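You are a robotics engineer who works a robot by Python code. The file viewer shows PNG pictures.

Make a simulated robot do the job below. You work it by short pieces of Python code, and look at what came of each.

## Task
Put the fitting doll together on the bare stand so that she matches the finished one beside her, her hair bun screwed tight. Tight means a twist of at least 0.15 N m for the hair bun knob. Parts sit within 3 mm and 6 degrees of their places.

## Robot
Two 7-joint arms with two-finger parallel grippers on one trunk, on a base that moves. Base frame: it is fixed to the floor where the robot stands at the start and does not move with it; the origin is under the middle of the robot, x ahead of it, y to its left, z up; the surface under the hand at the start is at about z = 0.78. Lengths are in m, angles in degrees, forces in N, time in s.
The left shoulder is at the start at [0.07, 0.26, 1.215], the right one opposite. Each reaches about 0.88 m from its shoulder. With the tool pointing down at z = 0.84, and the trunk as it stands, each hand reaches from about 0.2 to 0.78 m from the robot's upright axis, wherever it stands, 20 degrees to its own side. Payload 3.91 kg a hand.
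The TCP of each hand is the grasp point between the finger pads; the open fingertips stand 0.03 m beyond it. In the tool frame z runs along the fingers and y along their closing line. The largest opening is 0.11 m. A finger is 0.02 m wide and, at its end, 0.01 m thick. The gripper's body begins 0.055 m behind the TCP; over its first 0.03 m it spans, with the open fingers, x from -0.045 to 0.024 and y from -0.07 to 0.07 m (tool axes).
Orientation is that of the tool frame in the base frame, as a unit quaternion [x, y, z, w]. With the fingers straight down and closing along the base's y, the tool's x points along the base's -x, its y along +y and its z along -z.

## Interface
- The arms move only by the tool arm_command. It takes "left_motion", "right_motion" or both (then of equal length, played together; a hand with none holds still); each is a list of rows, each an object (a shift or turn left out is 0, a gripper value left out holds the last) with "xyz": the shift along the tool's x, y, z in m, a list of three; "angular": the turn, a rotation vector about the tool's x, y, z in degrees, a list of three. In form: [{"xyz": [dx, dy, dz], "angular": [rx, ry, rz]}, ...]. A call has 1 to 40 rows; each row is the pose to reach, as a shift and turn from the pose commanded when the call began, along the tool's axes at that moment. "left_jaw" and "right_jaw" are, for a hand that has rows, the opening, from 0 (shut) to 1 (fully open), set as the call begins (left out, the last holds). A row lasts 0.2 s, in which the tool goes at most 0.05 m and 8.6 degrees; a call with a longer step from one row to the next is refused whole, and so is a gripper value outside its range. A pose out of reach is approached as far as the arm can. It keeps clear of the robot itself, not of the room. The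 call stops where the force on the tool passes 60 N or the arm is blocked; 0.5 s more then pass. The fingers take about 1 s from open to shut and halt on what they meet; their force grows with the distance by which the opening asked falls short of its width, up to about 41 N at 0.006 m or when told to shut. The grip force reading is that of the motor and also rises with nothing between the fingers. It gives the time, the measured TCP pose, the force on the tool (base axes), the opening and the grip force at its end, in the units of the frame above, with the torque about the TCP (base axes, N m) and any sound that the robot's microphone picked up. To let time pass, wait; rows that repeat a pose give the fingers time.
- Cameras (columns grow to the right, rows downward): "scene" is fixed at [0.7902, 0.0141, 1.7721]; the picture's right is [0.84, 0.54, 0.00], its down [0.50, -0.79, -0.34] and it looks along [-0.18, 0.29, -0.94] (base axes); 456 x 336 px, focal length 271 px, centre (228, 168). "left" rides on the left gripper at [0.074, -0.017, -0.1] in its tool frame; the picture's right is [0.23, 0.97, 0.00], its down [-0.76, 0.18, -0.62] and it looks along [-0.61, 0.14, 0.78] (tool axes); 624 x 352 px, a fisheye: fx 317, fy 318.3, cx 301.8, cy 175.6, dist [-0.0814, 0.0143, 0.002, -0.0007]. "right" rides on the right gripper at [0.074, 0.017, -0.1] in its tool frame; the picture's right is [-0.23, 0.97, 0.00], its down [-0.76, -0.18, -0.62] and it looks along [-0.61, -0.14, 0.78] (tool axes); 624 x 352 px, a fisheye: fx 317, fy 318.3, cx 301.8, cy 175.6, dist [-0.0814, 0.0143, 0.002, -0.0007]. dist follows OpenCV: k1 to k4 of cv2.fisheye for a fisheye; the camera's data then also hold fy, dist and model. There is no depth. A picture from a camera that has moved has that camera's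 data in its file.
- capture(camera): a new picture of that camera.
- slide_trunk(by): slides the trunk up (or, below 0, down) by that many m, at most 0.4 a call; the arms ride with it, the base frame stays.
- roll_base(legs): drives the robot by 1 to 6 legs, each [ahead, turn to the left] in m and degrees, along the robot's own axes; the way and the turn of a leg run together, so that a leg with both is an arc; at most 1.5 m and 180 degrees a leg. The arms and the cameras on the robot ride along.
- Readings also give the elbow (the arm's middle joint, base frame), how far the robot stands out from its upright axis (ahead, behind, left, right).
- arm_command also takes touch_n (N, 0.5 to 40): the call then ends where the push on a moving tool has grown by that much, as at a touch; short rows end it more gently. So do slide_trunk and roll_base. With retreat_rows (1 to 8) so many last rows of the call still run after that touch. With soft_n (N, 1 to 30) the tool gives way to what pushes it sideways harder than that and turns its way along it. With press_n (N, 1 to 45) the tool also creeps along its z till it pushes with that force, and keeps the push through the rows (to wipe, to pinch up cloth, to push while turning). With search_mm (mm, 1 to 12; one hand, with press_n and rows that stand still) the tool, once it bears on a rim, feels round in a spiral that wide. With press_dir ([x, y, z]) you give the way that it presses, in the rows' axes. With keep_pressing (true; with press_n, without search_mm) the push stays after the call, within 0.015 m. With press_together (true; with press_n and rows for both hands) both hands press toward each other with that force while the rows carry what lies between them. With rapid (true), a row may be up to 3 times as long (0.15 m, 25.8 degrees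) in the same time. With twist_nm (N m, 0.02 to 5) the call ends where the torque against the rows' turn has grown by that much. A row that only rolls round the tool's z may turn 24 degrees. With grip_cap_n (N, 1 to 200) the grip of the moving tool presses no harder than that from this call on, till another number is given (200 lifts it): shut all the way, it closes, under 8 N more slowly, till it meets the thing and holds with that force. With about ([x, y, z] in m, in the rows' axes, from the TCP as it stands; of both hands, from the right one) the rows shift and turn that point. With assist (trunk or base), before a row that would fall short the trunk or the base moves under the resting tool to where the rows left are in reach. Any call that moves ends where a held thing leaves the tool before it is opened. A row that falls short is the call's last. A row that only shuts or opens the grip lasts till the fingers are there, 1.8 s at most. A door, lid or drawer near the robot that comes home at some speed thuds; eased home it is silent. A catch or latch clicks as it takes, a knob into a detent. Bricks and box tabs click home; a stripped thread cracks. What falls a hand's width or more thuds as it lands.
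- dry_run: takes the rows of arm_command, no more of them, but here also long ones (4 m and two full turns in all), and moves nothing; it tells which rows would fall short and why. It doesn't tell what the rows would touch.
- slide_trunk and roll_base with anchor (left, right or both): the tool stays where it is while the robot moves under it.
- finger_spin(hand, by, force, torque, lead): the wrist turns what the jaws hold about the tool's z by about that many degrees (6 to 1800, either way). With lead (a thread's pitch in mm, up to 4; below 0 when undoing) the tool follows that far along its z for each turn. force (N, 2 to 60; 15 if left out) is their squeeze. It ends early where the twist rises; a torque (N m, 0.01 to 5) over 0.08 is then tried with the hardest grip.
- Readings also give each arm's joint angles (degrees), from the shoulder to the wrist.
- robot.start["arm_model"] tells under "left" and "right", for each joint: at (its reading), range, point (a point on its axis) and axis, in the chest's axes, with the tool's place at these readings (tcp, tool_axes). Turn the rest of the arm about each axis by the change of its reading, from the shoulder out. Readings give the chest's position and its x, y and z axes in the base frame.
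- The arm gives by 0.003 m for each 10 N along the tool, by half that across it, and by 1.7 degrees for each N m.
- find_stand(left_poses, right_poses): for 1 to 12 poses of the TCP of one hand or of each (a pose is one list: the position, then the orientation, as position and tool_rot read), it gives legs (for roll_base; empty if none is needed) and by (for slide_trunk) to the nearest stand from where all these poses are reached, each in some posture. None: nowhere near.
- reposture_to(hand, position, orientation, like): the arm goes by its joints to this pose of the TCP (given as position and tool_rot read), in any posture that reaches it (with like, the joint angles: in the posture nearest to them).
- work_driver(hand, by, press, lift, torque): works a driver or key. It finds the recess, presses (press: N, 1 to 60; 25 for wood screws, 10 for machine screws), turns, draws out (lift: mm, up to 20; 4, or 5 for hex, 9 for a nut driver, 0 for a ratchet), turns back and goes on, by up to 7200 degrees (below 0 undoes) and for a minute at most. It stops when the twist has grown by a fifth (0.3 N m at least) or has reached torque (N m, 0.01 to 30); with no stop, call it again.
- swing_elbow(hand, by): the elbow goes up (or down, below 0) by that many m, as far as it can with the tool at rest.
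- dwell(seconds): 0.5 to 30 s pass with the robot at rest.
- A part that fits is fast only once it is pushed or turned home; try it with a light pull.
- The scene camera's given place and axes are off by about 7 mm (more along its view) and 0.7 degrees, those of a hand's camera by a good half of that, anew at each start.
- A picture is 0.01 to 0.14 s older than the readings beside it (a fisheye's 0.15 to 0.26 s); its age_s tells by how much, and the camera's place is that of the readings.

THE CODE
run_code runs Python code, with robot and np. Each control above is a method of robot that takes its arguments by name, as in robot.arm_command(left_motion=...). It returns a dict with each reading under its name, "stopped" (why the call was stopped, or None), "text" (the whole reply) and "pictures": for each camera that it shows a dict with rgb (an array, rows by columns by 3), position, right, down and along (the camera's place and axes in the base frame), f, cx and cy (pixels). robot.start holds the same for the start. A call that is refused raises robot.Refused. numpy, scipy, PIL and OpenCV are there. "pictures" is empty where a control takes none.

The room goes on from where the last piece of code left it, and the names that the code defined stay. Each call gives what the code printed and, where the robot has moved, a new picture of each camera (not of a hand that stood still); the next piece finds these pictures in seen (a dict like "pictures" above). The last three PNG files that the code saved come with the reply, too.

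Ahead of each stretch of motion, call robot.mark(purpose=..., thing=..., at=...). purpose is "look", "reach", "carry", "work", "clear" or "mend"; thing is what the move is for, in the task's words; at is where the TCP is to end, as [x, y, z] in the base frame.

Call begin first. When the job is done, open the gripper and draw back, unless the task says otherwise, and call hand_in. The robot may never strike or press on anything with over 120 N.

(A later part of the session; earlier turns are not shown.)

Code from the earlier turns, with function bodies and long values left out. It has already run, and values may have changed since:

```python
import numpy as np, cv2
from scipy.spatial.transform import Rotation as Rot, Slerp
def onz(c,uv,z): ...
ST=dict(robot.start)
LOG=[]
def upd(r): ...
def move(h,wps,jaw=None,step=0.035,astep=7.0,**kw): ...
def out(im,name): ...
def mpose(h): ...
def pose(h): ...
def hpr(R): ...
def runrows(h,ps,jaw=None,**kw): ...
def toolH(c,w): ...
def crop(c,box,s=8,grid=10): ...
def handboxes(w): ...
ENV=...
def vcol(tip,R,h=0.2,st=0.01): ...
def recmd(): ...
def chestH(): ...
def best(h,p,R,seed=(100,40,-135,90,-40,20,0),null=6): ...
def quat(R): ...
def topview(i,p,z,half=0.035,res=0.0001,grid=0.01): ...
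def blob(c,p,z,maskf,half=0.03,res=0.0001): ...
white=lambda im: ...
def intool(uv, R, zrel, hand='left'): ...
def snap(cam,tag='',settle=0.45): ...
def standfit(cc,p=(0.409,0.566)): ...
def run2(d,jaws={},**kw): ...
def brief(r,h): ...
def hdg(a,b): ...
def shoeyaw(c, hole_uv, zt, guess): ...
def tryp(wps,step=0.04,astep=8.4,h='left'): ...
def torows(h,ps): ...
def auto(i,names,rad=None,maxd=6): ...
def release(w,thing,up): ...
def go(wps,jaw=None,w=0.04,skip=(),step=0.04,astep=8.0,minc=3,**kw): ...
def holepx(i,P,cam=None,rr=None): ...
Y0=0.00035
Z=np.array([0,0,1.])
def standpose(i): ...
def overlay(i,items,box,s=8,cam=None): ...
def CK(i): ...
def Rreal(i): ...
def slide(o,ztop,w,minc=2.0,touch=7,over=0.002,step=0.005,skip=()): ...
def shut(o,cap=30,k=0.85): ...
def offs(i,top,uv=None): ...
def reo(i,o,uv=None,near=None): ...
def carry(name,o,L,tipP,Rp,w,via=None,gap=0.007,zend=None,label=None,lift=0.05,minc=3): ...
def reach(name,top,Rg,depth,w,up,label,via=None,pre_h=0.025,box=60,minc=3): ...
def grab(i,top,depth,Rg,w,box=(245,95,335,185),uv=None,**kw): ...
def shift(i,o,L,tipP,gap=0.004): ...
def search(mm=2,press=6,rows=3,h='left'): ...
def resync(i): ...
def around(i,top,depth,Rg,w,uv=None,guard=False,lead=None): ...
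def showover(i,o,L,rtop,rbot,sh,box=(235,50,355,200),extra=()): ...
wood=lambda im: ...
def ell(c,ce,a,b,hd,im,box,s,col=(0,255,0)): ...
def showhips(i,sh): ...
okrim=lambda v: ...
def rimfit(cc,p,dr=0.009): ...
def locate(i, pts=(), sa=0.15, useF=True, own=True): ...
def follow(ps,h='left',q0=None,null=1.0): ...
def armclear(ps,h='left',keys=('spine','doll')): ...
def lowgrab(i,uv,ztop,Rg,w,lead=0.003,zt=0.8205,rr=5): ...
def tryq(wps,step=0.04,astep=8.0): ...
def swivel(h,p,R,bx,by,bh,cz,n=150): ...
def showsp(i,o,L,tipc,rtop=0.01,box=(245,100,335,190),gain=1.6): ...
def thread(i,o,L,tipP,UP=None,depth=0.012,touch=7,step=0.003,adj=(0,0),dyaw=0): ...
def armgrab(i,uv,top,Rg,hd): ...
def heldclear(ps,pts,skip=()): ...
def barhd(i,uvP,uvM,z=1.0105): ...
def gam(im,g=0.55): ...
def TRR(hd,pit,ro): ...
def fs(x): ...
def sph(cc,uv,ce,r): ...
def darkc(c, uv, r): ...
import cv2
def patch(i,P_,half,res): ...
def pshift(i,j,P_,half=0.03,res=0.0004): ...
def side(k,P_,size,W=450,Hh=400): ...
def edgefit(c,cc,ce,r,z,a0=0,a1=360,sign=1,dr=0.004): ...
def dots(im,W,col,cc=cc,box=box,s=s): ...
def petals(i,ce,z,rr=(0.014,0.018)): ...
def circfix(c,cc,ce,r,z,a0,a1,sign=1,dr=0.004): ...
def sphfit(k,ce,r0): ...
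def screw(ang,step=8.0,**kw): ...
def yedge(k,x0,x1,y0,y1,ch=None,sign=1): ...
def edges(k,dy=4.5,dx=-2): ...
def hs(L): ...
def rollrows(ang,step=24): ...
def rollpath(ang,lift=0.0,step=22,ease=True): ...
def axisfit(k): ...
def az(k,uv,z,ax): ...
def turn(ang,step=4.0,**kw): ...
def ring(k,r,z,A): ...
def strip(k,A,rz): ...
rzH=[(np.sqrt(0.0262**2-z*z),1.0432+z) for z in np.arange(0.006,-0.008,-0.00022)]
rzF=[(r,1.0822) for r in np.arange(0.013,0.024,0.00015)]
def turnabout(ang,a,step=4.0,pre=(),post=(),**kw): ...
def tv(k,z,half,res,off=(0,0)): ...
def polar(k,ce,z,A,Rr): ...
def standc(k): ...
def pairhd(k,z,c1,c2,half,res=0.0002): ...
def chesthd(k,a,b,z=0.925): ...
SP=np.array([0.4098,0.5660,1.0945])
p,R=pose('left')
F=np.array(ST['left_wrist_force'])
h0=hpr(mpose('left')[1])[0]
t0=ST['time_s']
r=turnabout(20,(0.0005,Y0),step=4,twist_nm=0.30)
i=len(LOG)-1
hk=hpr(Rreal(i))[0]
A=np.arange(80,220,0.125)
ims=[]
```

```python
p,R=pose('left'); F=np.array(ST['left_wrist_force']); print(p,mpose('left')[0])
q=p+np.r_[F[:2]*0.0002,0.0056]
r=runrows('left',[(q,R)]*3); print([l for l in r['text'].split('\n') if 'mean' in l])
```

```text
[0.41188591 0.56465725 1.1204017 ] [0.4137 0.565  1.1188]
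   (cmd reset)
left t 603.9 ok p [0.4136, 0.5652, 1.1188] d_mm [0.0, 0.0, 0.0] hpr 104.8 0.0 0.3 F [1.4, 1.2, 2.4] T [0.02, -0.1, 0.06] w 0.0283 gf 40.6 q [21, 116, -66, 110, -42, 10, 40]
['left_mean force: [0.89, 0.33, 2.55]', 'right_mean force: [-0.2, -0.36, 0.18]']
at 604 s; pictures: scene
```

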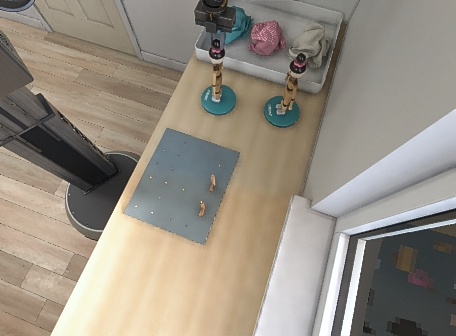

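```python
for n_ in range(3):
    r=turn(5,step=5)
c=snap('left','no push'); i=len(LOG)-1
out(np.vstack([strip(k,A,rzF) for k in (181,i)]),'a.png')
ims=[]
for k in (181,i):
    ce,dzk,n=standc(k); print(k,ce.round(4),n); ims.append(polar(k,ce,0.792+dzk,np.arange(160,260,0.1),np.arange(0.04,0.07,0.0002)))
out(np.vstack(ims),'b.png')
out(gam(crop(LOG[i],(215,0,375,185),5),0.7),'c.png')
```

```text
left t 604.4 ok p [0.4136, 0.5652, 1.1188] d_mm [0.0, 0.0, 0.0] hpr 100.4 0.1 0.2 F [1.2, 1.0, 0.6] T [-0.02, -0.01, 0.15] w 0.0283 gf 41.2 q [21, 116, -66, 110, -42, 10, 35]
left t 605.0 ok p [0.4137, 0.5654, 1.1188] d_mm [0.1, 0.2, 0.0] hpr 95.3 -0.1 0.2 F [0.3, -1.6, 2.5] T [-0.02, 0.03, 0.37] w 0.0283 gf 41.0 q [20, 116, -66, 110, -41, 10, 30]
left t 605.5 ok p [0.4119, 0.5644, 1.1202] d_mm [-1.7, -0.8, 1.4] hpr 90.5 -0.0 0.2 F [-1.4, -1.6, 2.0] T [0.0, -0.03, 0.33] w 0.0283 gf 41.6 q [19, 116, -66, 110, -41, 10, 26]
pic 182 left no push t 605.5
181 [0.4111 0.5635] 84
182 [0.4129 0.5642] 77
at 605 s; pictures: scene, left, a.png, b.png, c.png
```

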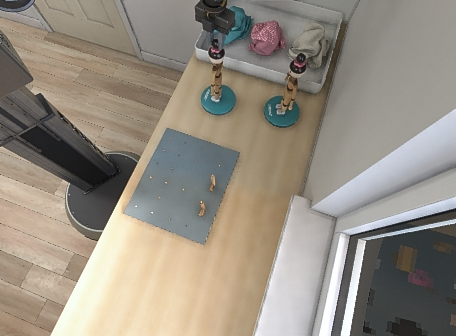

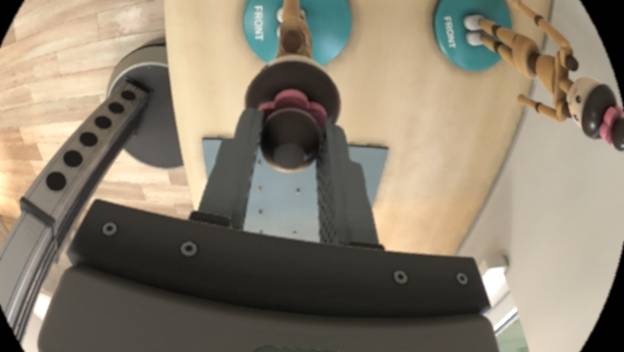

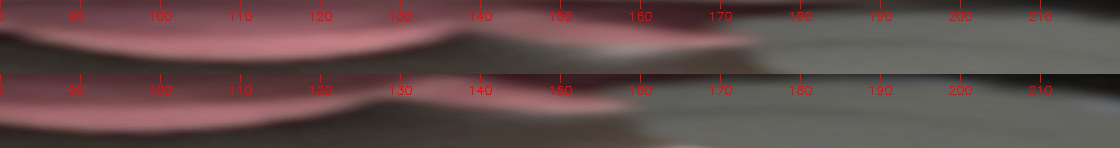

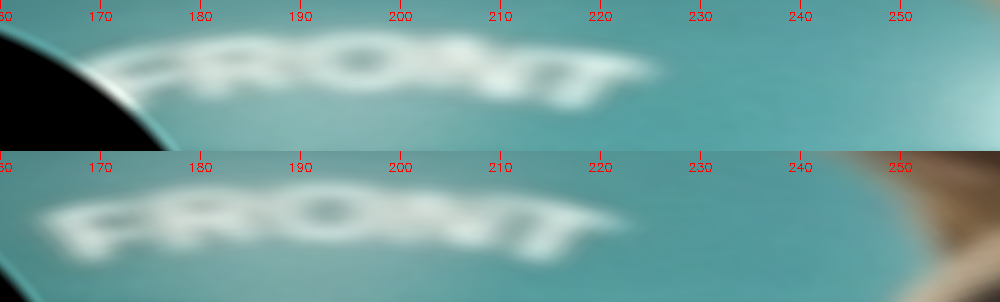

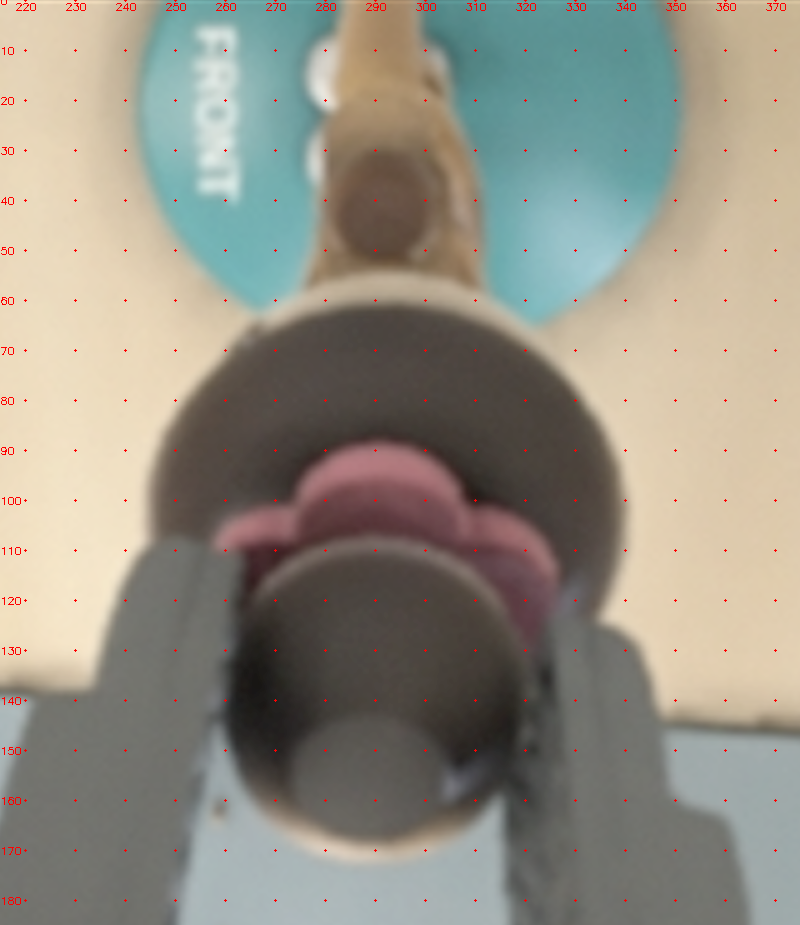

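```python
def axis2(k):
    global SP
    dzk=LOG[k]['cmd'][2,3]-toolH(LOG[k],(1,1,0.5))[2,3]; p=LOG[k]['cmd'][:3,3]; hdk=hpr(Rreal(k))[0]; ce=p.copy()
    for dr in (0.006,0.0025):
        ax,e=circfix(LOG[k],CK(k),ce,0.028,1.055+dzk,hdk-70,hdk+90,dr=dr); ce=np.r_[ax,0]
    return ax,dzk,e
def capaz(k,uv):
    ax,dzk,e=axis2(k); ce=onz(CK(k),uv,1.009+dzk); return az(k,uv,1.0148+dzk,ax)
for k,uv,st in ((159,(329.5,61.3),199),(166,(274.5,44),210),(173,(258,62),210),(175,(328.8,54.5),210),(176,(276,42),199),(179,(327,61.5),195.3),(180,(312.3,46.3),195.3),(182,(291,41),192)):
    a,r_=capaz(k,uv); print(k,a,r_,'chest-stand',round((a-st+90)%180,1) if (a-st+90)%180<90 else round((a-st+90)%180-180,1))
ax,dzk,e=axis2(182); print(ax,'eye',az(182,(264.5,67),1.0442+dzk,ax))
out(hs([gam(crop(LOG[k],(uv[0]-18,uv[1]-18,uv[0]+18,uv[1]+18),7),0.6) for k,uv in ((159,(329.5,61.3)),(166,(274.5,44)),(176,(276,42)),(180,(312.3,46.3)),(182,(291,41)))]),'a.png')
```

```text
159 111.1 27.6 chest-stand 2.1
166 117.3 28.6 chest-stand -2.7
173 298.8 27.6 chest-stand -1.2
175 119.5 28.3 chest-stand -0.5
176 109.4 28.4 chest-stand 0.4
179 109.2 27.6 chest-stand 3.9
180 110.3 28.6 chest-stand 5.0
182 105.9 29.3 chest-stand 3.9
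[0.4141 0.5636] eye (141.4, 26.3)
at 605 s; pictures: a.png
```

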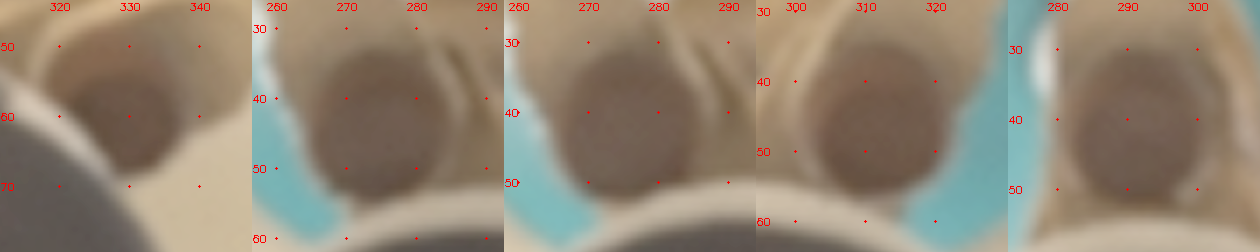

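```python
p,R=pose('left')
robot.mark(purpose='mend',thing='flower and head',at=[0.4135,0.564,1.109])
r=runrows('left',[(p+Z*0.0008,R@Rot.from_euler('z',-0.7,degrees=True).as_matrix())],jaw=0.047/0.11)
r=runrows('left',rollpath(-62.3,0.001,step=21))
c=snap('left','above flower',settle=0.6); i=len(LOG)-1; ax,dzk,e=axis2(i); p,R=pose('left'); SP=np.r_[ax,1.0945]
print(ax,e,dzk,p,hpr(Rreal(i)))
A=np.arange(100,240,0.125)
out(np.vstack([strip(i,A,rzH),strip(i,A,rzF)]),'a.png')
out(gam(crop(LOG[i],(215,0,375,185),5),0.8),'b.png')
```

```text
left t 606.2 ok p [0.4118, 0.5643, 1.12] d_mm [-1.8, -0.9, 0.4] hpr 90.5 -0.0 0.2 F [-0.5, -0.3, -0.1] T [0.02, -0.03, 0.01] w 0.0476 gf 0.1 q [19, 116, -66, 110, -41, 10, 26]
left t 607.6 ok p [0.4112, 0.5662, 1.1197] d_mm [-2.4, 1.0, -0.9] hpr 152.6 -0.1 -0.1 F [0.3, 0.0, -0.5] T [0.02, 0.02, -0.01] w 0.0476 gf 0.0 q [26, 115, -68, 110, -46, 10, 86]
pic 183 left above flower t 607.6
[0.4143 0.5634] 0.36 0.0008385354539546253 [0.4136 0.5652 1.1206] (np.float64(152.631195259653), np.float64(-0.07762755251664749), np.float64(-0.09745409914364069))
at 608 s; pictures: scene, left, a.png, b.png
```

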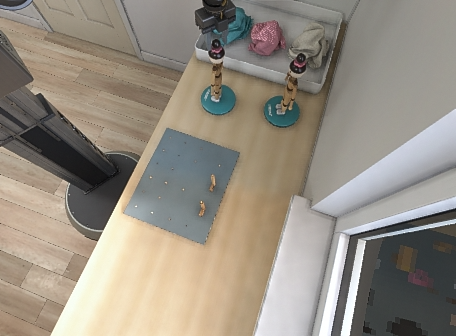

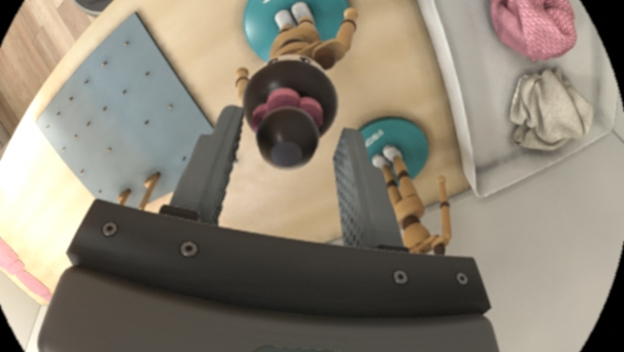

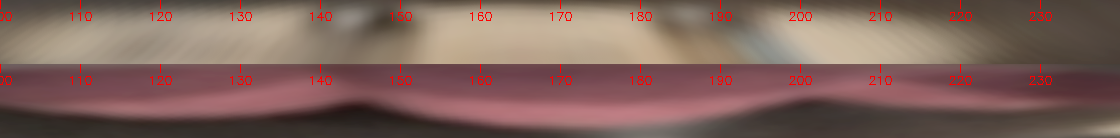

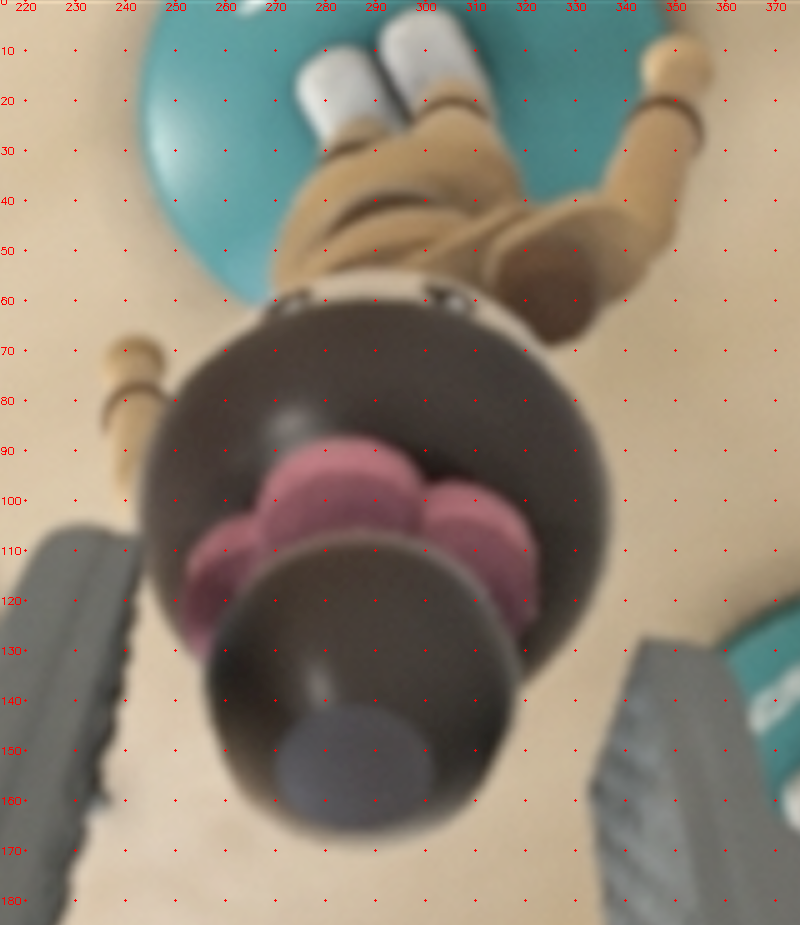

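```python
print('chest',chesthd(183,(241.5,72.7),(350.3,13.3)),chesthd(183,(242,77),(348.3,19.7),0.93))
p,R=pose('left'); R=Rot.from_euler('z',173.5-18-152.6,degrees=True).as_matrix()@R; q=np.r_[ax,1.1100]-0.0013*R[:,1]
r=move('left',[(q+Z*0.005,R,0.004),(q+Z*0.001,R),(q,R)])
c=snap('left','around flower'); i=len(LOG)-1; ax,dzk,e=axis2(i); ot=Rreal(i).T@(np.r_[ax,1.078+dzk]-q); print('axis in tool',(ot*1000).round(1),dzk)
q=q+R[:,1]*(ot[1]-0.0013)*0.9
r=runrows('left',[(q,R)]*2,jaw=0,grip_cap_n=200)
assert 0.033<ST['left_grip_width']<0.037
F=np.array(ST['left_wrist_force']); q=q+np.r_[F[:2]*0.0002*(np.abs(F[:2])>1.0),0]
r=runrows('left',[(q-Z*0.002,R),(q-Z*0.004,R),(q-Z*0.004,R)])
aF=np.array([ot[0],0.0013])
r=turnabout(-15,aF,step=0.75,twist_nm=0.9)
c=snap('left','flower 1'); i=len(LOG)-1; print(hpr(Rreal(i)))
SP=np.r_[axis2(i)[0],1.0945]; A=np.arange(120,260,0.125)
out(np.vstack([strip(k,A,rzH) for k in (183,i)]+[strip(k,A,rzF) for k in (183,i)]),'a.png')
out(gam(crop(LOG[i],(215,0,375,185),5),0.8),'b.png')
out(hs([topview(k,np.r_[0.402,0.562,0.80],0.80,0.04,0.00018) for k in (183,i)]),'c.png')
```

```text
chest (195.9, 0.123) (195.6, 0.1185)
left t 608.7 ok p [0.4131, 0.5625, 1.1092] d_mm [-0.7, 0.3, -0.8] hpr 155.7 -0.1 -0.1 F [0.1, 0.0, 0.1] T [-0.03, -0.02, -0.02] w 0.0476 gf 0.0 q [26, 114, -69, 110, -46, 8, 90]
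pic 184 left around flower t 608.7
axis in tool [ 0.8  2.2 30.8] 0.001193413746457761
left t 609.7 ok p [0.4131, 0.5638, 1.107] d_mm [-1.0, 0.9, -3.0] hpr 155.7 -0.1 -0.1 F [-0.2, 1.6, 0.6] T [-0.01, 0.03, 0.02] w 0.0347 gf 40.9 q [26, 114, -69, 110, -46, 8, 89]
left t 610.4 ok p [0.413, 0.5639, 1.107] d_mm [-1.1, 0.6, 1.0] hpr 155.7 -0.1 -0.1 F [0.9, 0.1, 7.6] T [-0.11, 0.07, -0.02] w 0.0347 gf 40.4 q [26, 114, -69, 109, -46, 8, 89]
left t 614.8 ok p [0.4133, 0.5637, 1.1069] d_mm [-1.2, 0.3, 0.9] hpr 170.0 0.1 0.3 F [0.3, 3.1, 6.9] T [-0.06, 0.08, -0.21] w 0.0347 gf 40.8 q [28, 113, -69, 110, -47, 7, 104]
pic 185 left flower 1 t 614.8
(np.float64(170.20438799179925), np.float64(0.12049727572406611), np.float64(0.2579918306305784))
at 615 s; pictures: scene, left, a.png, b.png, c.png
```

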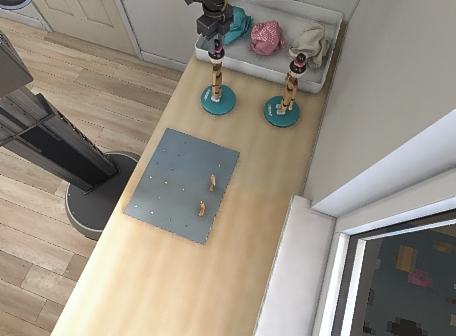

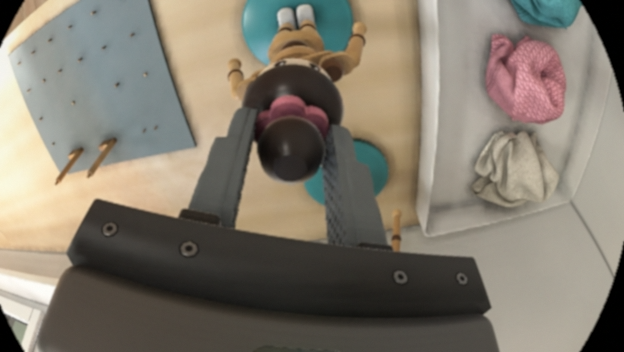

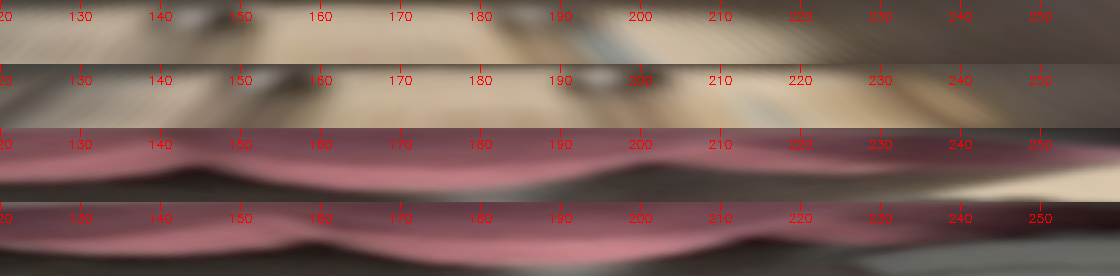

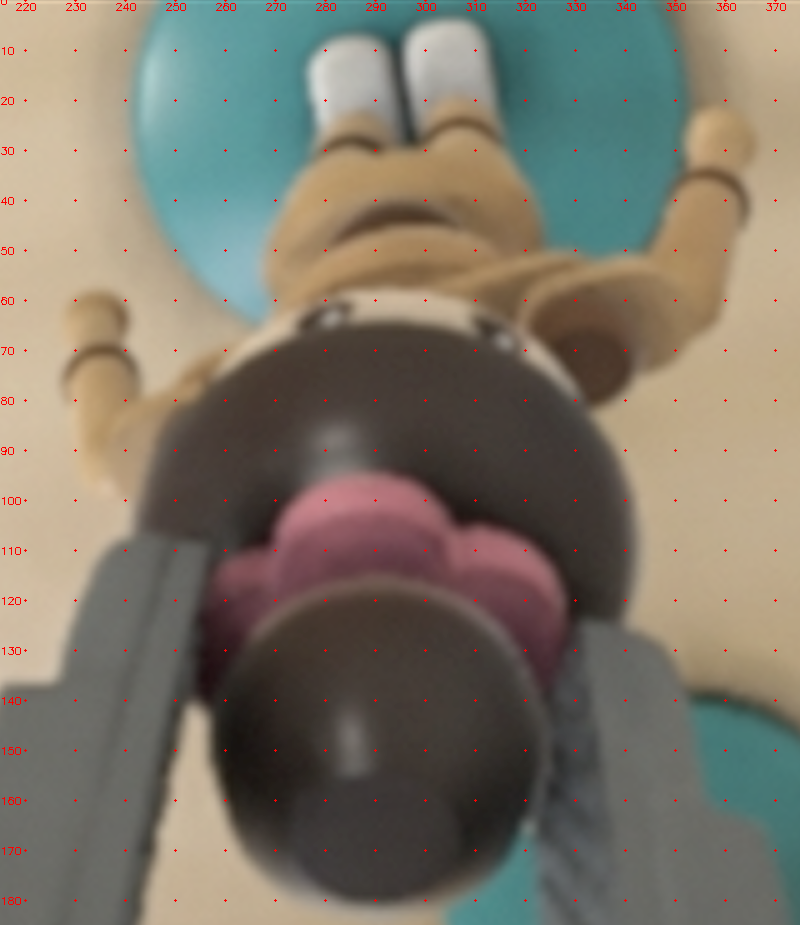

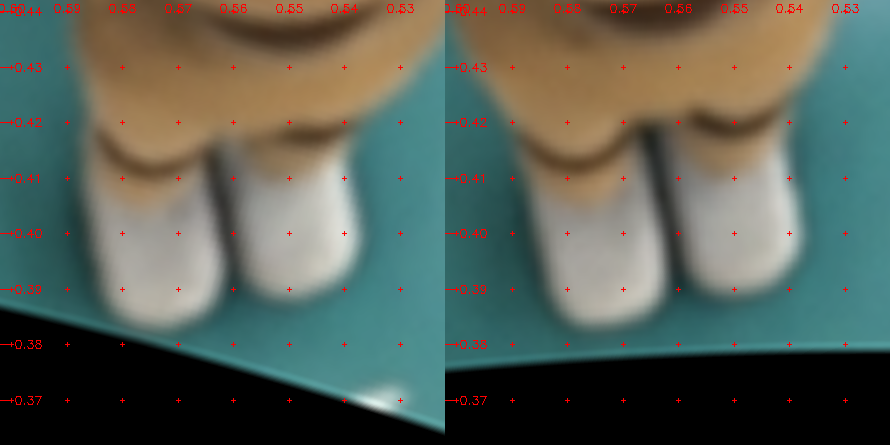

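```python
import inspect
print(chesthd(185,(234.3,64),(359,27.5)), chesthd(185,(235,69.5),(357,34.5),0.93))
print(rzH[:2],rzH[-1],rzF[:1],rzF[-1])
out(LOG[185],'a.png')
A=np.arange(90,260,0.2)
out(np.vstack([strip(185,A,rzH),strip(185,A,rzF)]),'b.png')
print(ST)
```

```text
heading': [0.0015, 0.0012, -20.0], 'stands out': [0.505, 0.284, 0.73, 0.579], 'chest position': [-0.0002, 0.0008, 1.4124], 'chest axes': [[0.9394, -0.3428, 0.0002], [0.3428, 0.9394, 0.0003], [-0.0003, -0.0002, 1.0]], 'pictures': {'scene': {'position': array([0.7902, 0.0141, 1.7721]), 'right': array([0.8437, 0.5369, 0.    ]), 'down': array([ 0.504 , -0.792 , -0.3446]), 'along': array([-0.185 ,  0.2907, -0.9388]), 'f': 270.6, 'cx': 228.0, 'cy': 168.0, 'age_s': 0.102, 'rgb': array([[[158, 153, 149],
        [158, 154, 151],
        [156, 152, 150],
        ...,
        [159, 154, 146],
        [158, 154, 146],
        [157, 154, 147]],

       [[157, 153, 150],
        [158, 153, 150],
        [157, 153, 150],
        ...,
        [158, 154, 146],
        [157, 153, 146],
        [157, 155, 147]],

       [[158, 153, 150],
        [157, 152, 149],
        [157, 153, 149],
        ...,
        [158, 154, 146],
        [157, 154, 147],
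        [156, 154, 147]],

       ...,

       [[161, 141, 117],
        [156, 136, 112],
        [160, 139, 114],
        ...,
        [ 59,  62,  61],
        [ 58,  62,  61],
        [ 60,  64,  62]],

       [[165, 147, 122],
        [157, 138, 113],
        [155, 135, 111],
        ...,
        [ 58,  61,  59],
        [ 59,  62,  61],
        [ 60,  63,  62]],

       [[157, 139, 113],
        [149, 130, 106],
        [148, 129, 105],
        ...,
        [ 59,  61,  60],
        [ 60,  63,  62],
        [ 61,  63,  62]]], shape=(336, 456, 3), dtype=uint8)}, 'right': {'position': array([0.3827, 0.0467, 1.2302]), 'right': array([ 2.249e-01,  9.744e-01, -1.000e-04]), 'down': array([ 0.7629, -0.176 ,  0.6221]), 'along': array([ 0.6061, -0.14  , -0.783 ]), 'f': 317.0, 'cx': 301.8, 'cy': 175.6, 'fy': 318.3, 'dist': array([-0.0814,  0.0143,  0.002 , -0.0007]), 'model': 'fisheye', 'age_s': 0.214, 'rgb': array([[[1, 2, 1],
        [0, 0, 0],
        [0, 0, 0],
        ...,
        [0, 0, 0],
        [0, 0, 0],
        [0, 0, 0]],

       [[0, 0, 0],
        [0, 1, 1],
        [0, 0, 0],
        ...,
        [0, 0, 0],
        [0, 0, 0],
        [1, 0, 0]],

       [[0, 0, 0],
        [0, 0, 1],
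        [1, 1, 2],
        ...,
        [0, 0, 0],
        [0, 0, 0],
        [1, 0, 0]],

       ...,

       [[0, 0, 0],
        [0, 0, 0],
        [0, 0, 0],
        ...,
        [0, 0, 0],
        [0, 0, 0],
        [0, 1, 0]],

       [[0, 0, 0],
        [0, 0, 0],
        [0, 1, 0],
        ...,
        [0, 0, 0],
        [0, 0, 0],
        [1, 1, 0]],

       [[0, 0, 1],
        [0, 0, 0],
        [0, 0, 0],
        ...,
        [0, 1, 0],
        [1, 1, 0],
        [0, 0, 0]]], shape=(352, 624, 3), dtype=uint8)}, 'left': {'position': array([0.2989, 0.4968, 1.1625]), 'right': array([-2.274e-01,  9.738e-01,  2.000e-04]), 'down': array([0.7617, 0.1777, 0.6231]), 'along': array([ 0.6068,  0.1419, -0.7821]), 'f': 317.0, 'cx': 301.8, 'cy': 175.6, 'fy': 318.3, 'dist': array([-0.0814,  0.0143,  0.002 , -0.0007]), 'model': 'fisheye', 'age_s': 0.19, 'rgb': array([[[1, 1, 1],
        [1, 0, 0],
        [0, 0, 0],
        ...,
        [0, 0, 0],
        [1, 1, 2],
        [0, 0, 0]],

       [[1, 0, 0],
        [1, 0, 0],
        [0, 0, 0],
        ...,
        [0, 0, 1],
        [1, 1, 1],
        [0, 1, 0]],

       [[1, 0, 0],
        [1, 0, 0],
        [0, 0, 0],
        ...,
        [0, 0, 1],
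        [1, 1, 1],
        [0, 1, 1]],

       ...,

       [[0, 0, 0],
        [0, 0, 0],
        [0, 0, 0],
        ...,
        [1, 1, 0],
        [1, 0, 1],
        [0, 0, 0]],

       [[0, 0, 1],
        [0, 0, 0],
        [0, 0, 0],
        ...,
        [0, 0, 0],
        [0, 0, 0],
        [0, 0, 0]],

       [[0, 0, 0],
        [0, 0, 0],
        [0, 0, 0],
        ...,
        [1, 0, 0],
        [0, 0, 0],
        [0, 0, 1]]], shape=(352, 624, 3), dtype=uint8)}}, 'arm_model': {'left': {'at': [-14.19, 122.64, 5.1, 120.04, -63.83, 21.51, 130.72], 'range': [[-66.0, 170.0], [-23.0, 147.0], [-147.0, 147.0], [2.0, 144.0], [-84.0, 84.0], [-115.0, 115.0], [-172.0, 172.0]], 'point': [[0.0698, 0.1875, 0.0001], [0.0698, 0.2598, 0.0002], [0.0848, 0.3554, 0.0595], [0.1503, 0.577, 0.1928], [0.3515, 0.4914, 0.1089], [0.3701, 0.5129, 0.0368], [0.3701, 0.513, -0.0182]], 'axis': [[0.0, -1.0, -0.0003], [0.9695, 0.0001, -0.2449], [-0.1321, -0.842, -0.5231], [-0.1193, 0.5374, -0.8348], [-0.6069, -0.7049, -0.367], [-0.7578, 0.6525, 0.0], [-0.0002, -0.0002, 1.0]], 'slides': [False, False, False, False, False, False, False], 'tcp': [0.3701, 0.513, -0.1532], 'tool_axes': [[-1.0, 0.0001, -0.0002], [0.0001, 1.0, 0.0002], [0.0002, 0.0002, -1.0]]}, 'right': {'at': [125.42, -3.82, -103.35, 93.52, -71.6, 34.29, -171.23], 'range': [[-66.0, 170.0], [-23.0, 147.0], [-147.0, 147.0], [2.0, 144.0], [-84.0, 84.0], [-115.0, 115.0], [-172.0, 172.0]], 'point': [[0.0698, -0.1881, 0.0], [0.0698, -0.2605, 0.0], [0.1621, -0.2529, 0.0657], [0.38, -0.2052, 0.2119], [0.4125, 0.0226, 0.1689], [0.4557, 0.0293, 0.1048], [0.4557, 0.0293, 0.0498]], 'axis': [[0.0, -1.0, -0.0003], [0.5797, 0.0002, -0.8148], [0.813, 0.0665, 0.5784], [-0.5766, 0.2302, 0.7839], [0.8165, 0.126, 0.5635], [-0.1526, 0.9883, 0.0001], [0.0002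, 0.0001, -1.0]], 'slides': [False, False, False, False, False, False, False], 'tcp': [0.4557, 0.0293, -0.0852], 'tool_axes': [[-1.0, -0.0002, -0.0002], [-0.0002, 1.0, 0.0001], [0.0002, 0.0001, -1.0]]}}, 'taken': '', "left joints allow a turn about the tool's z of": [290.0, -70.0], "right joints allow a turn about the tool's z of": [330.0, -10.0], 'left hand out of reach, approached as far as the arm can': 'row 2 (row 2: joint 1, 2 at its end (1 is at the shoulder); short by 0.006 m and 1.0 degrees)', 'left_mean force': [0.89, 0.33, 2.55], 'right_mean force': [-0.2, -0.36, 0.18], 'stopped in row 6 (left hand)': "the force on the tool changed by as much as was asked; the commanded pose now lies on the row's line, as far along as the tool got", 'stopped in row 25 (left hand)': "the force on the tool changed by as much as was asked; the commanded pose now lies on the row's line, as far along as the tool got", 'stopped in row 3 (left hand)': 'the torque grew by the amount asked; the commanded pose is now the measured one', 'stopped in row 9 (left hand)': "the force on the tool changed by as much as was asked; the commanded pose now lies on the row's line, as far along as the tool got", 'stopped in row 7 (left hand)': "the force on the tool changed by as much as was asked; the commanded pose now lies on the row's line, as far along as the tool got", 'the left tool went since the first touch': [0.0013, 0.0007, -0.054], 'stopped in row 5 (left hand)': "the force on the tool changed by as much as was asked; the commanded pose now lies on the row's line, as far along as the tool got", 'stopped in row 13 (left hand)': "the force on the tool changed by as much as was asked; the commanded pose now lies on the row's line, as far along as the tool got", 'stopped in row 11 (left hand)':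 "the force on the tool changed by as much as was asked; the commanded pose now lies on the row's line, as far along as the tool got", 'heard': 'snap', 'stopped in row 16 (left hand)': "the force on the tool changed by as much as was asked; the commanded pose now lies on the row's line, as far along as the tool got", 'stopped in row 4 (left hand)': "the force on the tool changed by as much as was asked; the commanded pose now lies on the row's line, as far along as the tool got", 'stopped in row 26 (left hand)': "the force on the tool changed by as much as was asked; the commanded pose now lies on the row's line, as far along as the tool got", 'stopped in row 17 (left hand)': "the force on the tool changed by as much as was asked; the commanded pose now lies on the row's line, as far along as the tool got", 'stopped in row 8 (left hand)': "the force on the tool changed by as much as was asked; the commanded pose now lies on the row's line, as far along as the tool got", 'fingers rolled': 270.0, 'strokes': 4}
at 615 s; pictures: a.png, b.png
```

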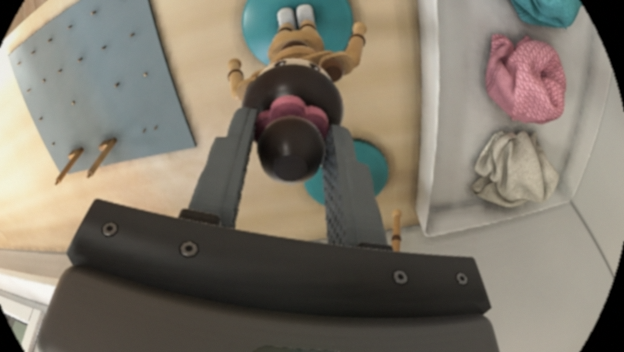

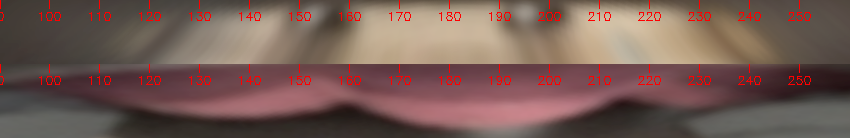

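```python
print(chesthd(185,(234.3,64),(359,27.5)), chesthd(185,(235,69.5),(357,34.5),0.93))
print({k:v for k,v in ST.items() if k.startswith('left_')})
out(np.hstack([crop(LOG[184],(210,0,390,120),4),crop(LOG[185],(210,0,390,120),4)]),'a.png')
print(hpr(Rreal(184)),hpr(Rreal(185)))
```

```text
(200.4, 0.1214) (200.0, 0.1172)
{'left_position': [0.4133, 0.5637, 1.1069], 'left_tool_rot': [0.087, 0.996, 0.003, -0.001], 'left_wrist_force': [0.3, 3.1, 6.9], 'left_ft_torque': [-0.06, 0.08, -0.21], 'left_grip_width': 0.0347, 'left_gripper_force': 40.8, 'left_joint angles': [27.8, 113.4, -69.0, 109.5, -47.3, 7.4, 103.8], 'left_elbow': [0.2303, 0.5731, 1.5286], 'left_mean force': [0.89, 0.33, 2.55]}
(np.float64(155.62648790399976), np.float64(-0.04806009790343045), np.float64(-0.08920230567001335)) (np.float64(170.20438799179925), np.float64(0.12049727572406611), np.float64(0.2579918306305784))
at 615 s; pictures: a.png
```

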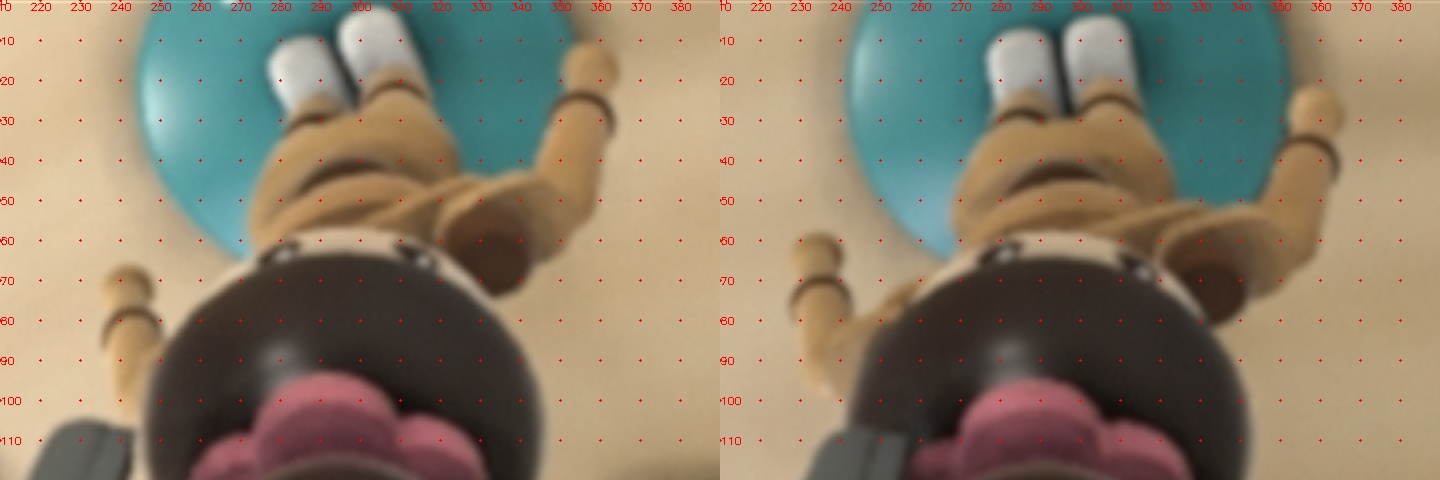

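```python
for k in range(160,186):
    c=LOG[k]
    if c['cam']=='left': print(k,c['tag'],np.round(c['tp'],4),round(hpr(Rreal(k))[0],1),c['w'])
    else: print(k,c['cam'],c['tag'])
print([ (k,v) for k,v in ST.items() if 'base' in k or 'chest' in k])
print(ENV if len(str(ENV))<3000 else list(ENV)[:60])
```

```text
160 regrip bun [0.4099 0.5655 1.1196] 165.7 0.0286
161 slacken [0.4099 0.5657 1.1197] 175.7 0.0285
162 slacken [0.4096 0.5658 1.1197] -172.6 0.0285
163 slacken [0.41   0.5633 1.1197] -158.2 0.0285
164 around flower [0.4095 0.5634 1.1078] -172.1 0.0468
165 flower turned [0.4091 0.5622 1.106 ] -144.9 0.0337
166 before slackening [0.4105 0.5628 1.1217] 81.8 0.0477
167 bun gripped [0.4085 0.561  1.1211] 81.8 0.0287
168 slacken 45 [0.4078 0.5618 1.1201] 126.6 0.0284
169 slacken [0.4076 0.5615 1.1202] 169.0 0.0284
170 slacken [0.4078 0.562  1.1201] -151.1 0.0284
171 around flower [0.4091 0.5598 1.1098] -151.1 0.0473
172 flower turned [0.4088 0.5616 1.1102] -150.4 0.0345
173 flower turned [0.4084 0.5616 1.1102] -128.9 0.0344
174 around bun [0.4103 0.563  1.1211] -129.4 0.0453
175 tighten 1 [0.41   0.5607 1.1203] 160.7 0.0282
176 tighten 2 [0.41   0.564  1.1204] 70.9 0.0282
177 before last stroke [0.4092 0.5638 1.1226] -157.1 0.0454
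178 centred [0.4106 0.5675 1.1211] -157.1 0.0382
179 tighten 3 [0.4123 0.5648 1.1204] 155.3 0.0283
180 tighten 4 [0.4123 0.565  1.1199] 125.0 0.0283
181 tighten 5 [0.4137 0.565  1.1188] 104.9 0.0283
182 no push [0.4119 0.5644 1.1202] 90.4 0.0283
183 above flower [0.4112 0.5662 1.1197] 152.6 0.0476
184 around flower [0.4131 0.5625 1.1092] 155.6 0.0476
185 flower 1 [0.4133 0.5637 1.1069] 170.2 0.0347
[('chest position', [-0.0002, 0.0008, 1.4124]), ('chest axes', [[0.9394, -0.3428, 0.0002], [0.3428, 0.9394, 0.0003], [-0.0003, -0.0002, 1.0]])]
['postA', 'postB', 'pegs', 'doll', 'leg', 'body', 'spine', 'waistOn', 'chestOn', 'armOnP', 'armOnM', 'capOnM', 'capOnP', 'neckOn', 'headOn', 'hairOn', 'flowerOn']
at 615 s; pictures: none, as the robot has not moved
```

```python
for k in ['body','waistOn','chestOn','armOnP','armOnM','capOnP','neckOn','headOn','hairOn','flowerOn']:
    P=ENV[k]; print(k,np.round(P.min(0),4),np.round(P.max(0),4))
ims=[cv2.putText(crop(LOG[k],(200,0,400,130),2.4,0),str(k),(5,20),0,0.6,(255,0,0),2) for k in (164,165,171,172,173,183,184,185,182)]
out(np.vstack([np.hstack(ims[i:i+3]) for i in (0,3,6)]),'a.png')
c=robot.capture(camera='scene')['pictures']['scene']; out(crop(c,(130,0,400,170),4,0),'b.png')
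r=robot.capture(camera='left'); print(r['text'][:1500])
```

```text
body [0.3918 0.5413 0.907 ] [0.4262 0.5906 0.9385]
waistOn [0.396  0.5529 0.9385] [0.422 0.579 0.954]
chestOn [0.3932 0.5336 0.954 ] [0.4248 0.5983 1.0103]
armOnP [0.3813 0.5835 0.9085] [0.4083 0.6342 1.0055]
armOnM [0.4098 0.4977 0.9091] [0.437  0.5484 1.0055]
capOnP [0.3928 0.584  1.003 ] [0.4078 0.599  1.015 ]
neckOn [0.402  0.5582 0.9953] [0.4169 0.5732 1.0173]
headOn [0.3827 0.539  1.02  ] [0.4357 0.592  1.055 ]
hairOn [0.3812 0.5375 1.054 ] [0.4372 0.5935 1.0745]
flowerOn [0.3905 0.5473 1.0745] [0.4275 0.5843 1.0837]
taken
at 615 s; pictures: a.png, b.png
```

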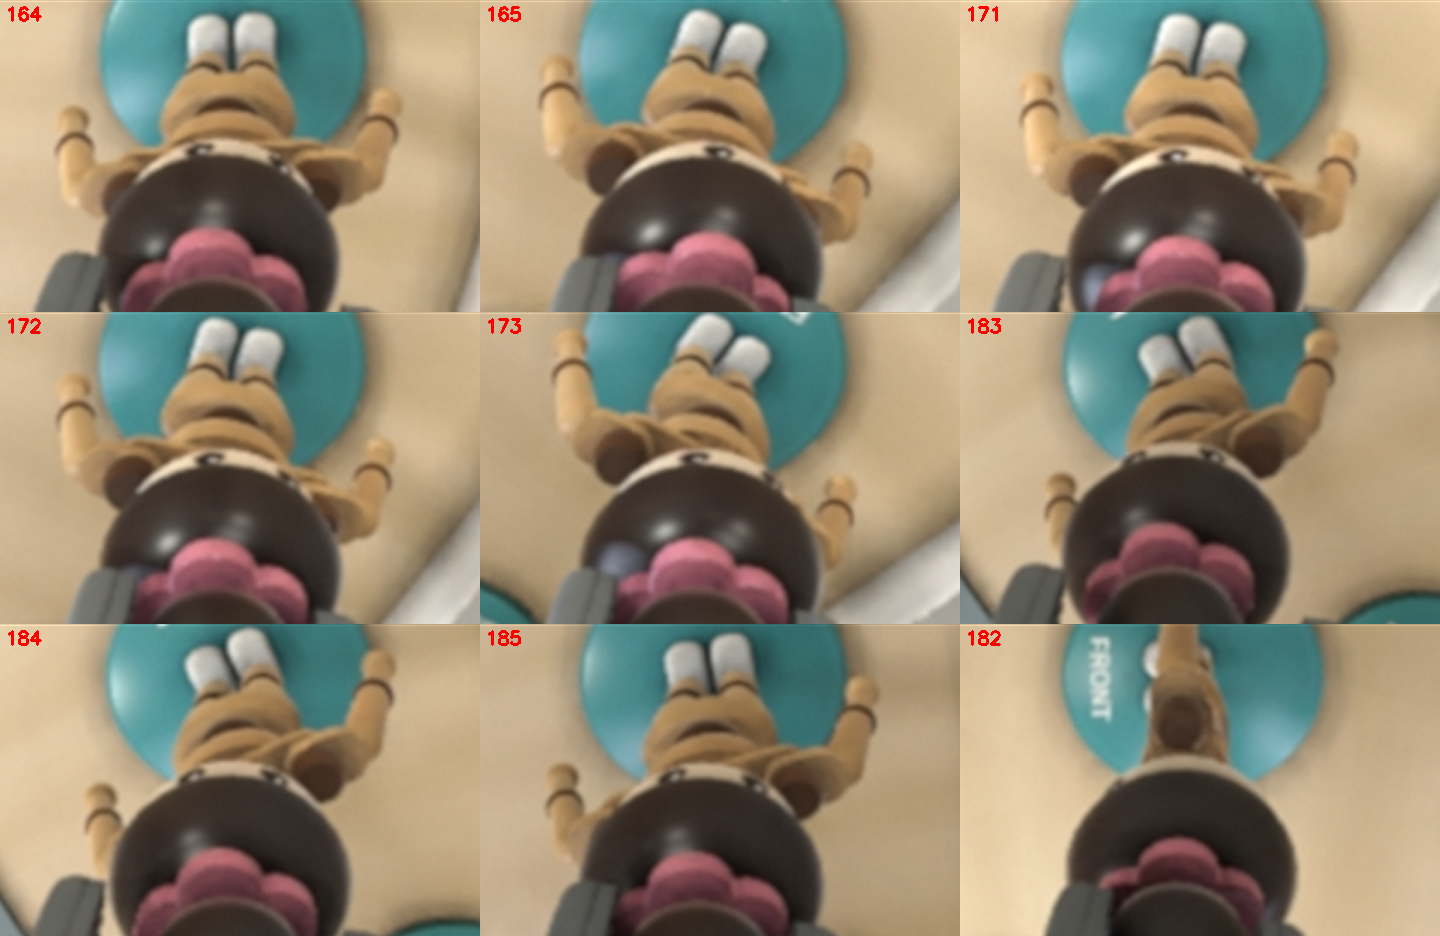

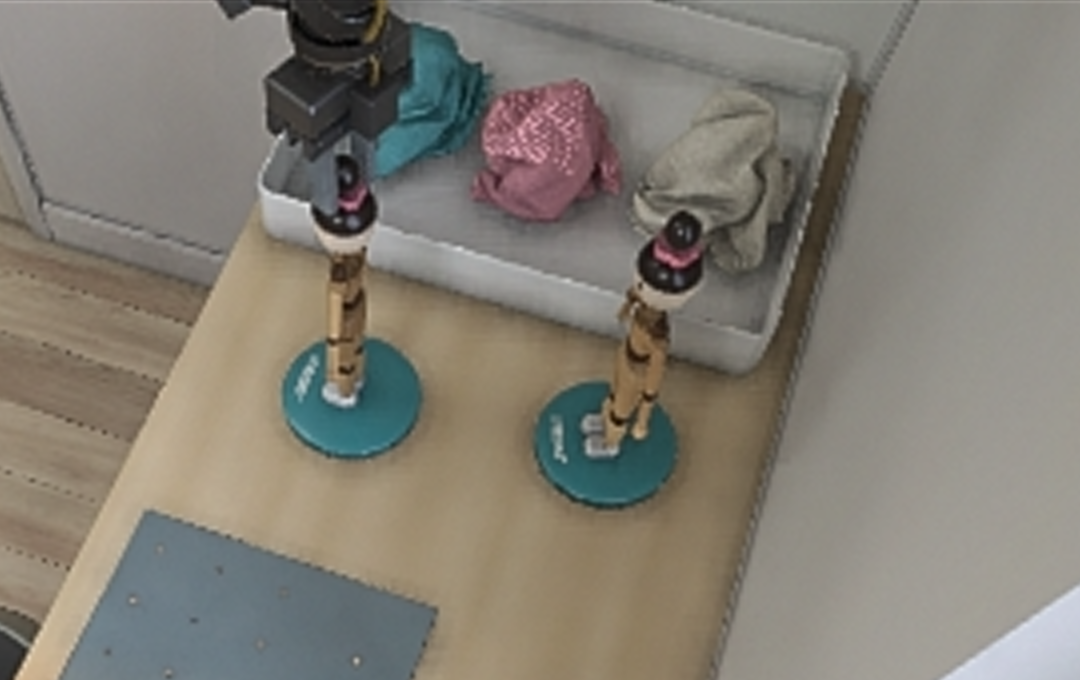

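```python
r=upd(robot.dwell(seconds=0.5)); print({k:v for k,v in r.items() if k.startswith('left') or k=='time_s'})
print(handboxes(0.04))
```

```text
{'time_s': 615.3, 'left_position': [0.4133, 0.5638, 1.1069], 'left_tool_rot': [0.084, 0.996, 0.002, -0.001], 'left_wrist_force': [0.5, 3.2, 7.4], 'left_mean force': [0.93, 3.17, 7.03], 'left_ft_torque': [-0.04, 0.02, -0.04], 'left_grip_width': 0.0347, 'left_gripper_force': 41.1, 'left_joint angles': [27.8, 113.4, -69.0, 109.5, -47.3, 7.5, 104.2], 'left_elbow': [0.2303, 0.5731, 1.5286]}
[('finger', (-0.0105, -0.0295, 0), (0.0105, -0.02, 0.031)), ('finger', (-0.011, -0.034, -0.042), (0.011, -0.02, 0)), ('finger', (-0.018, -0.036000000000000004, -0.055), (0.018, -0.018000000000000002, -0.042)), ('finger', (-0.0105, 0.02, 0), (0.0105, 0.0295, 0.031)), ('finger', (-0.011, 0.02, -0.042), (0.011, 0.034, 0)), ('finger', (-0.018, 0.018000000000000002, -0.055), (0.018, 0.036000000000000004, -0.042)), ('body', (-0.024, -0.053, -0.105), (0.024, 0.053, -0.055)), ('bump', (-0.046, -0.017, -0.098), (-0.024, 0.017, -0.055)), ('wrist', (-0.04, -0.04, -0.15), (0.04, 0.04, -0.105)), ('wrist2', (-0.06, -0.06, -0.24), (0.06, 0.06, -0.15)), ('cam', (0.07, -0.035, -0.135), (0.108, 0.003, -0.093)), ('brk', (0.03, -0.025, -0.125), (0.08, 0.005, -0.105))]
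at 615 s; pictures: scene
```

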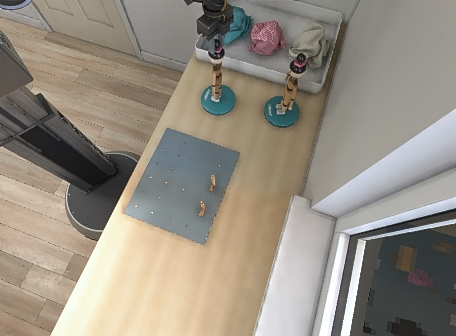

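```python
p,R=pose('left')
robot.mark(purpose='mend',thing='flower and head, dragged round by the bun',at=p.tolist())
c_=p+R@np.r_[aF,0]; ps=[]
for k in (1,2):
    D=Rot.from_rotvec(R[:,2]*np.radians(-21*k)).as_matrix(); ps.append((c_+D@(p-c_)+np.array([0.0001,0.0004,0]),D@R))
r=runrows('left',ps,rapid=True)
snap('left','flower quick'); i=len(LOG)-1
print(hpr(Rreal(i)), axis2(i))
A=np.arange(130,300,0.2)
out(np.vstack([strip(i,A,rzH),strip(i,A,rzF)]),'b.png')
out(crop(LOG[i],(200,0,400,130),6),'a.png')
```

```text
left t 616.1 ok p [0.4149, 0.5642, 1.1063] d_mm [-0.5, -0.4, 0.3] hpr -148.3 -0.1 0.2 F [0.4, 1.4, 6.1] T [0.01, 0.04, -0.35] w 0.0331 gf 40.8 q [32, 112, -71, 109, -50, 7, 144]
pic 186 left flower quick t 616.1
(np.float64(-148.1050940262705), np.float64(-0.02261453351724548), np.float64(0.19813866224188903)) (array([0.4144, 0.5646]), np.float64(-0.000687284842079805), np.float64(0.46))
at 616 s; pictures: scene, left, b.png, a.png
```

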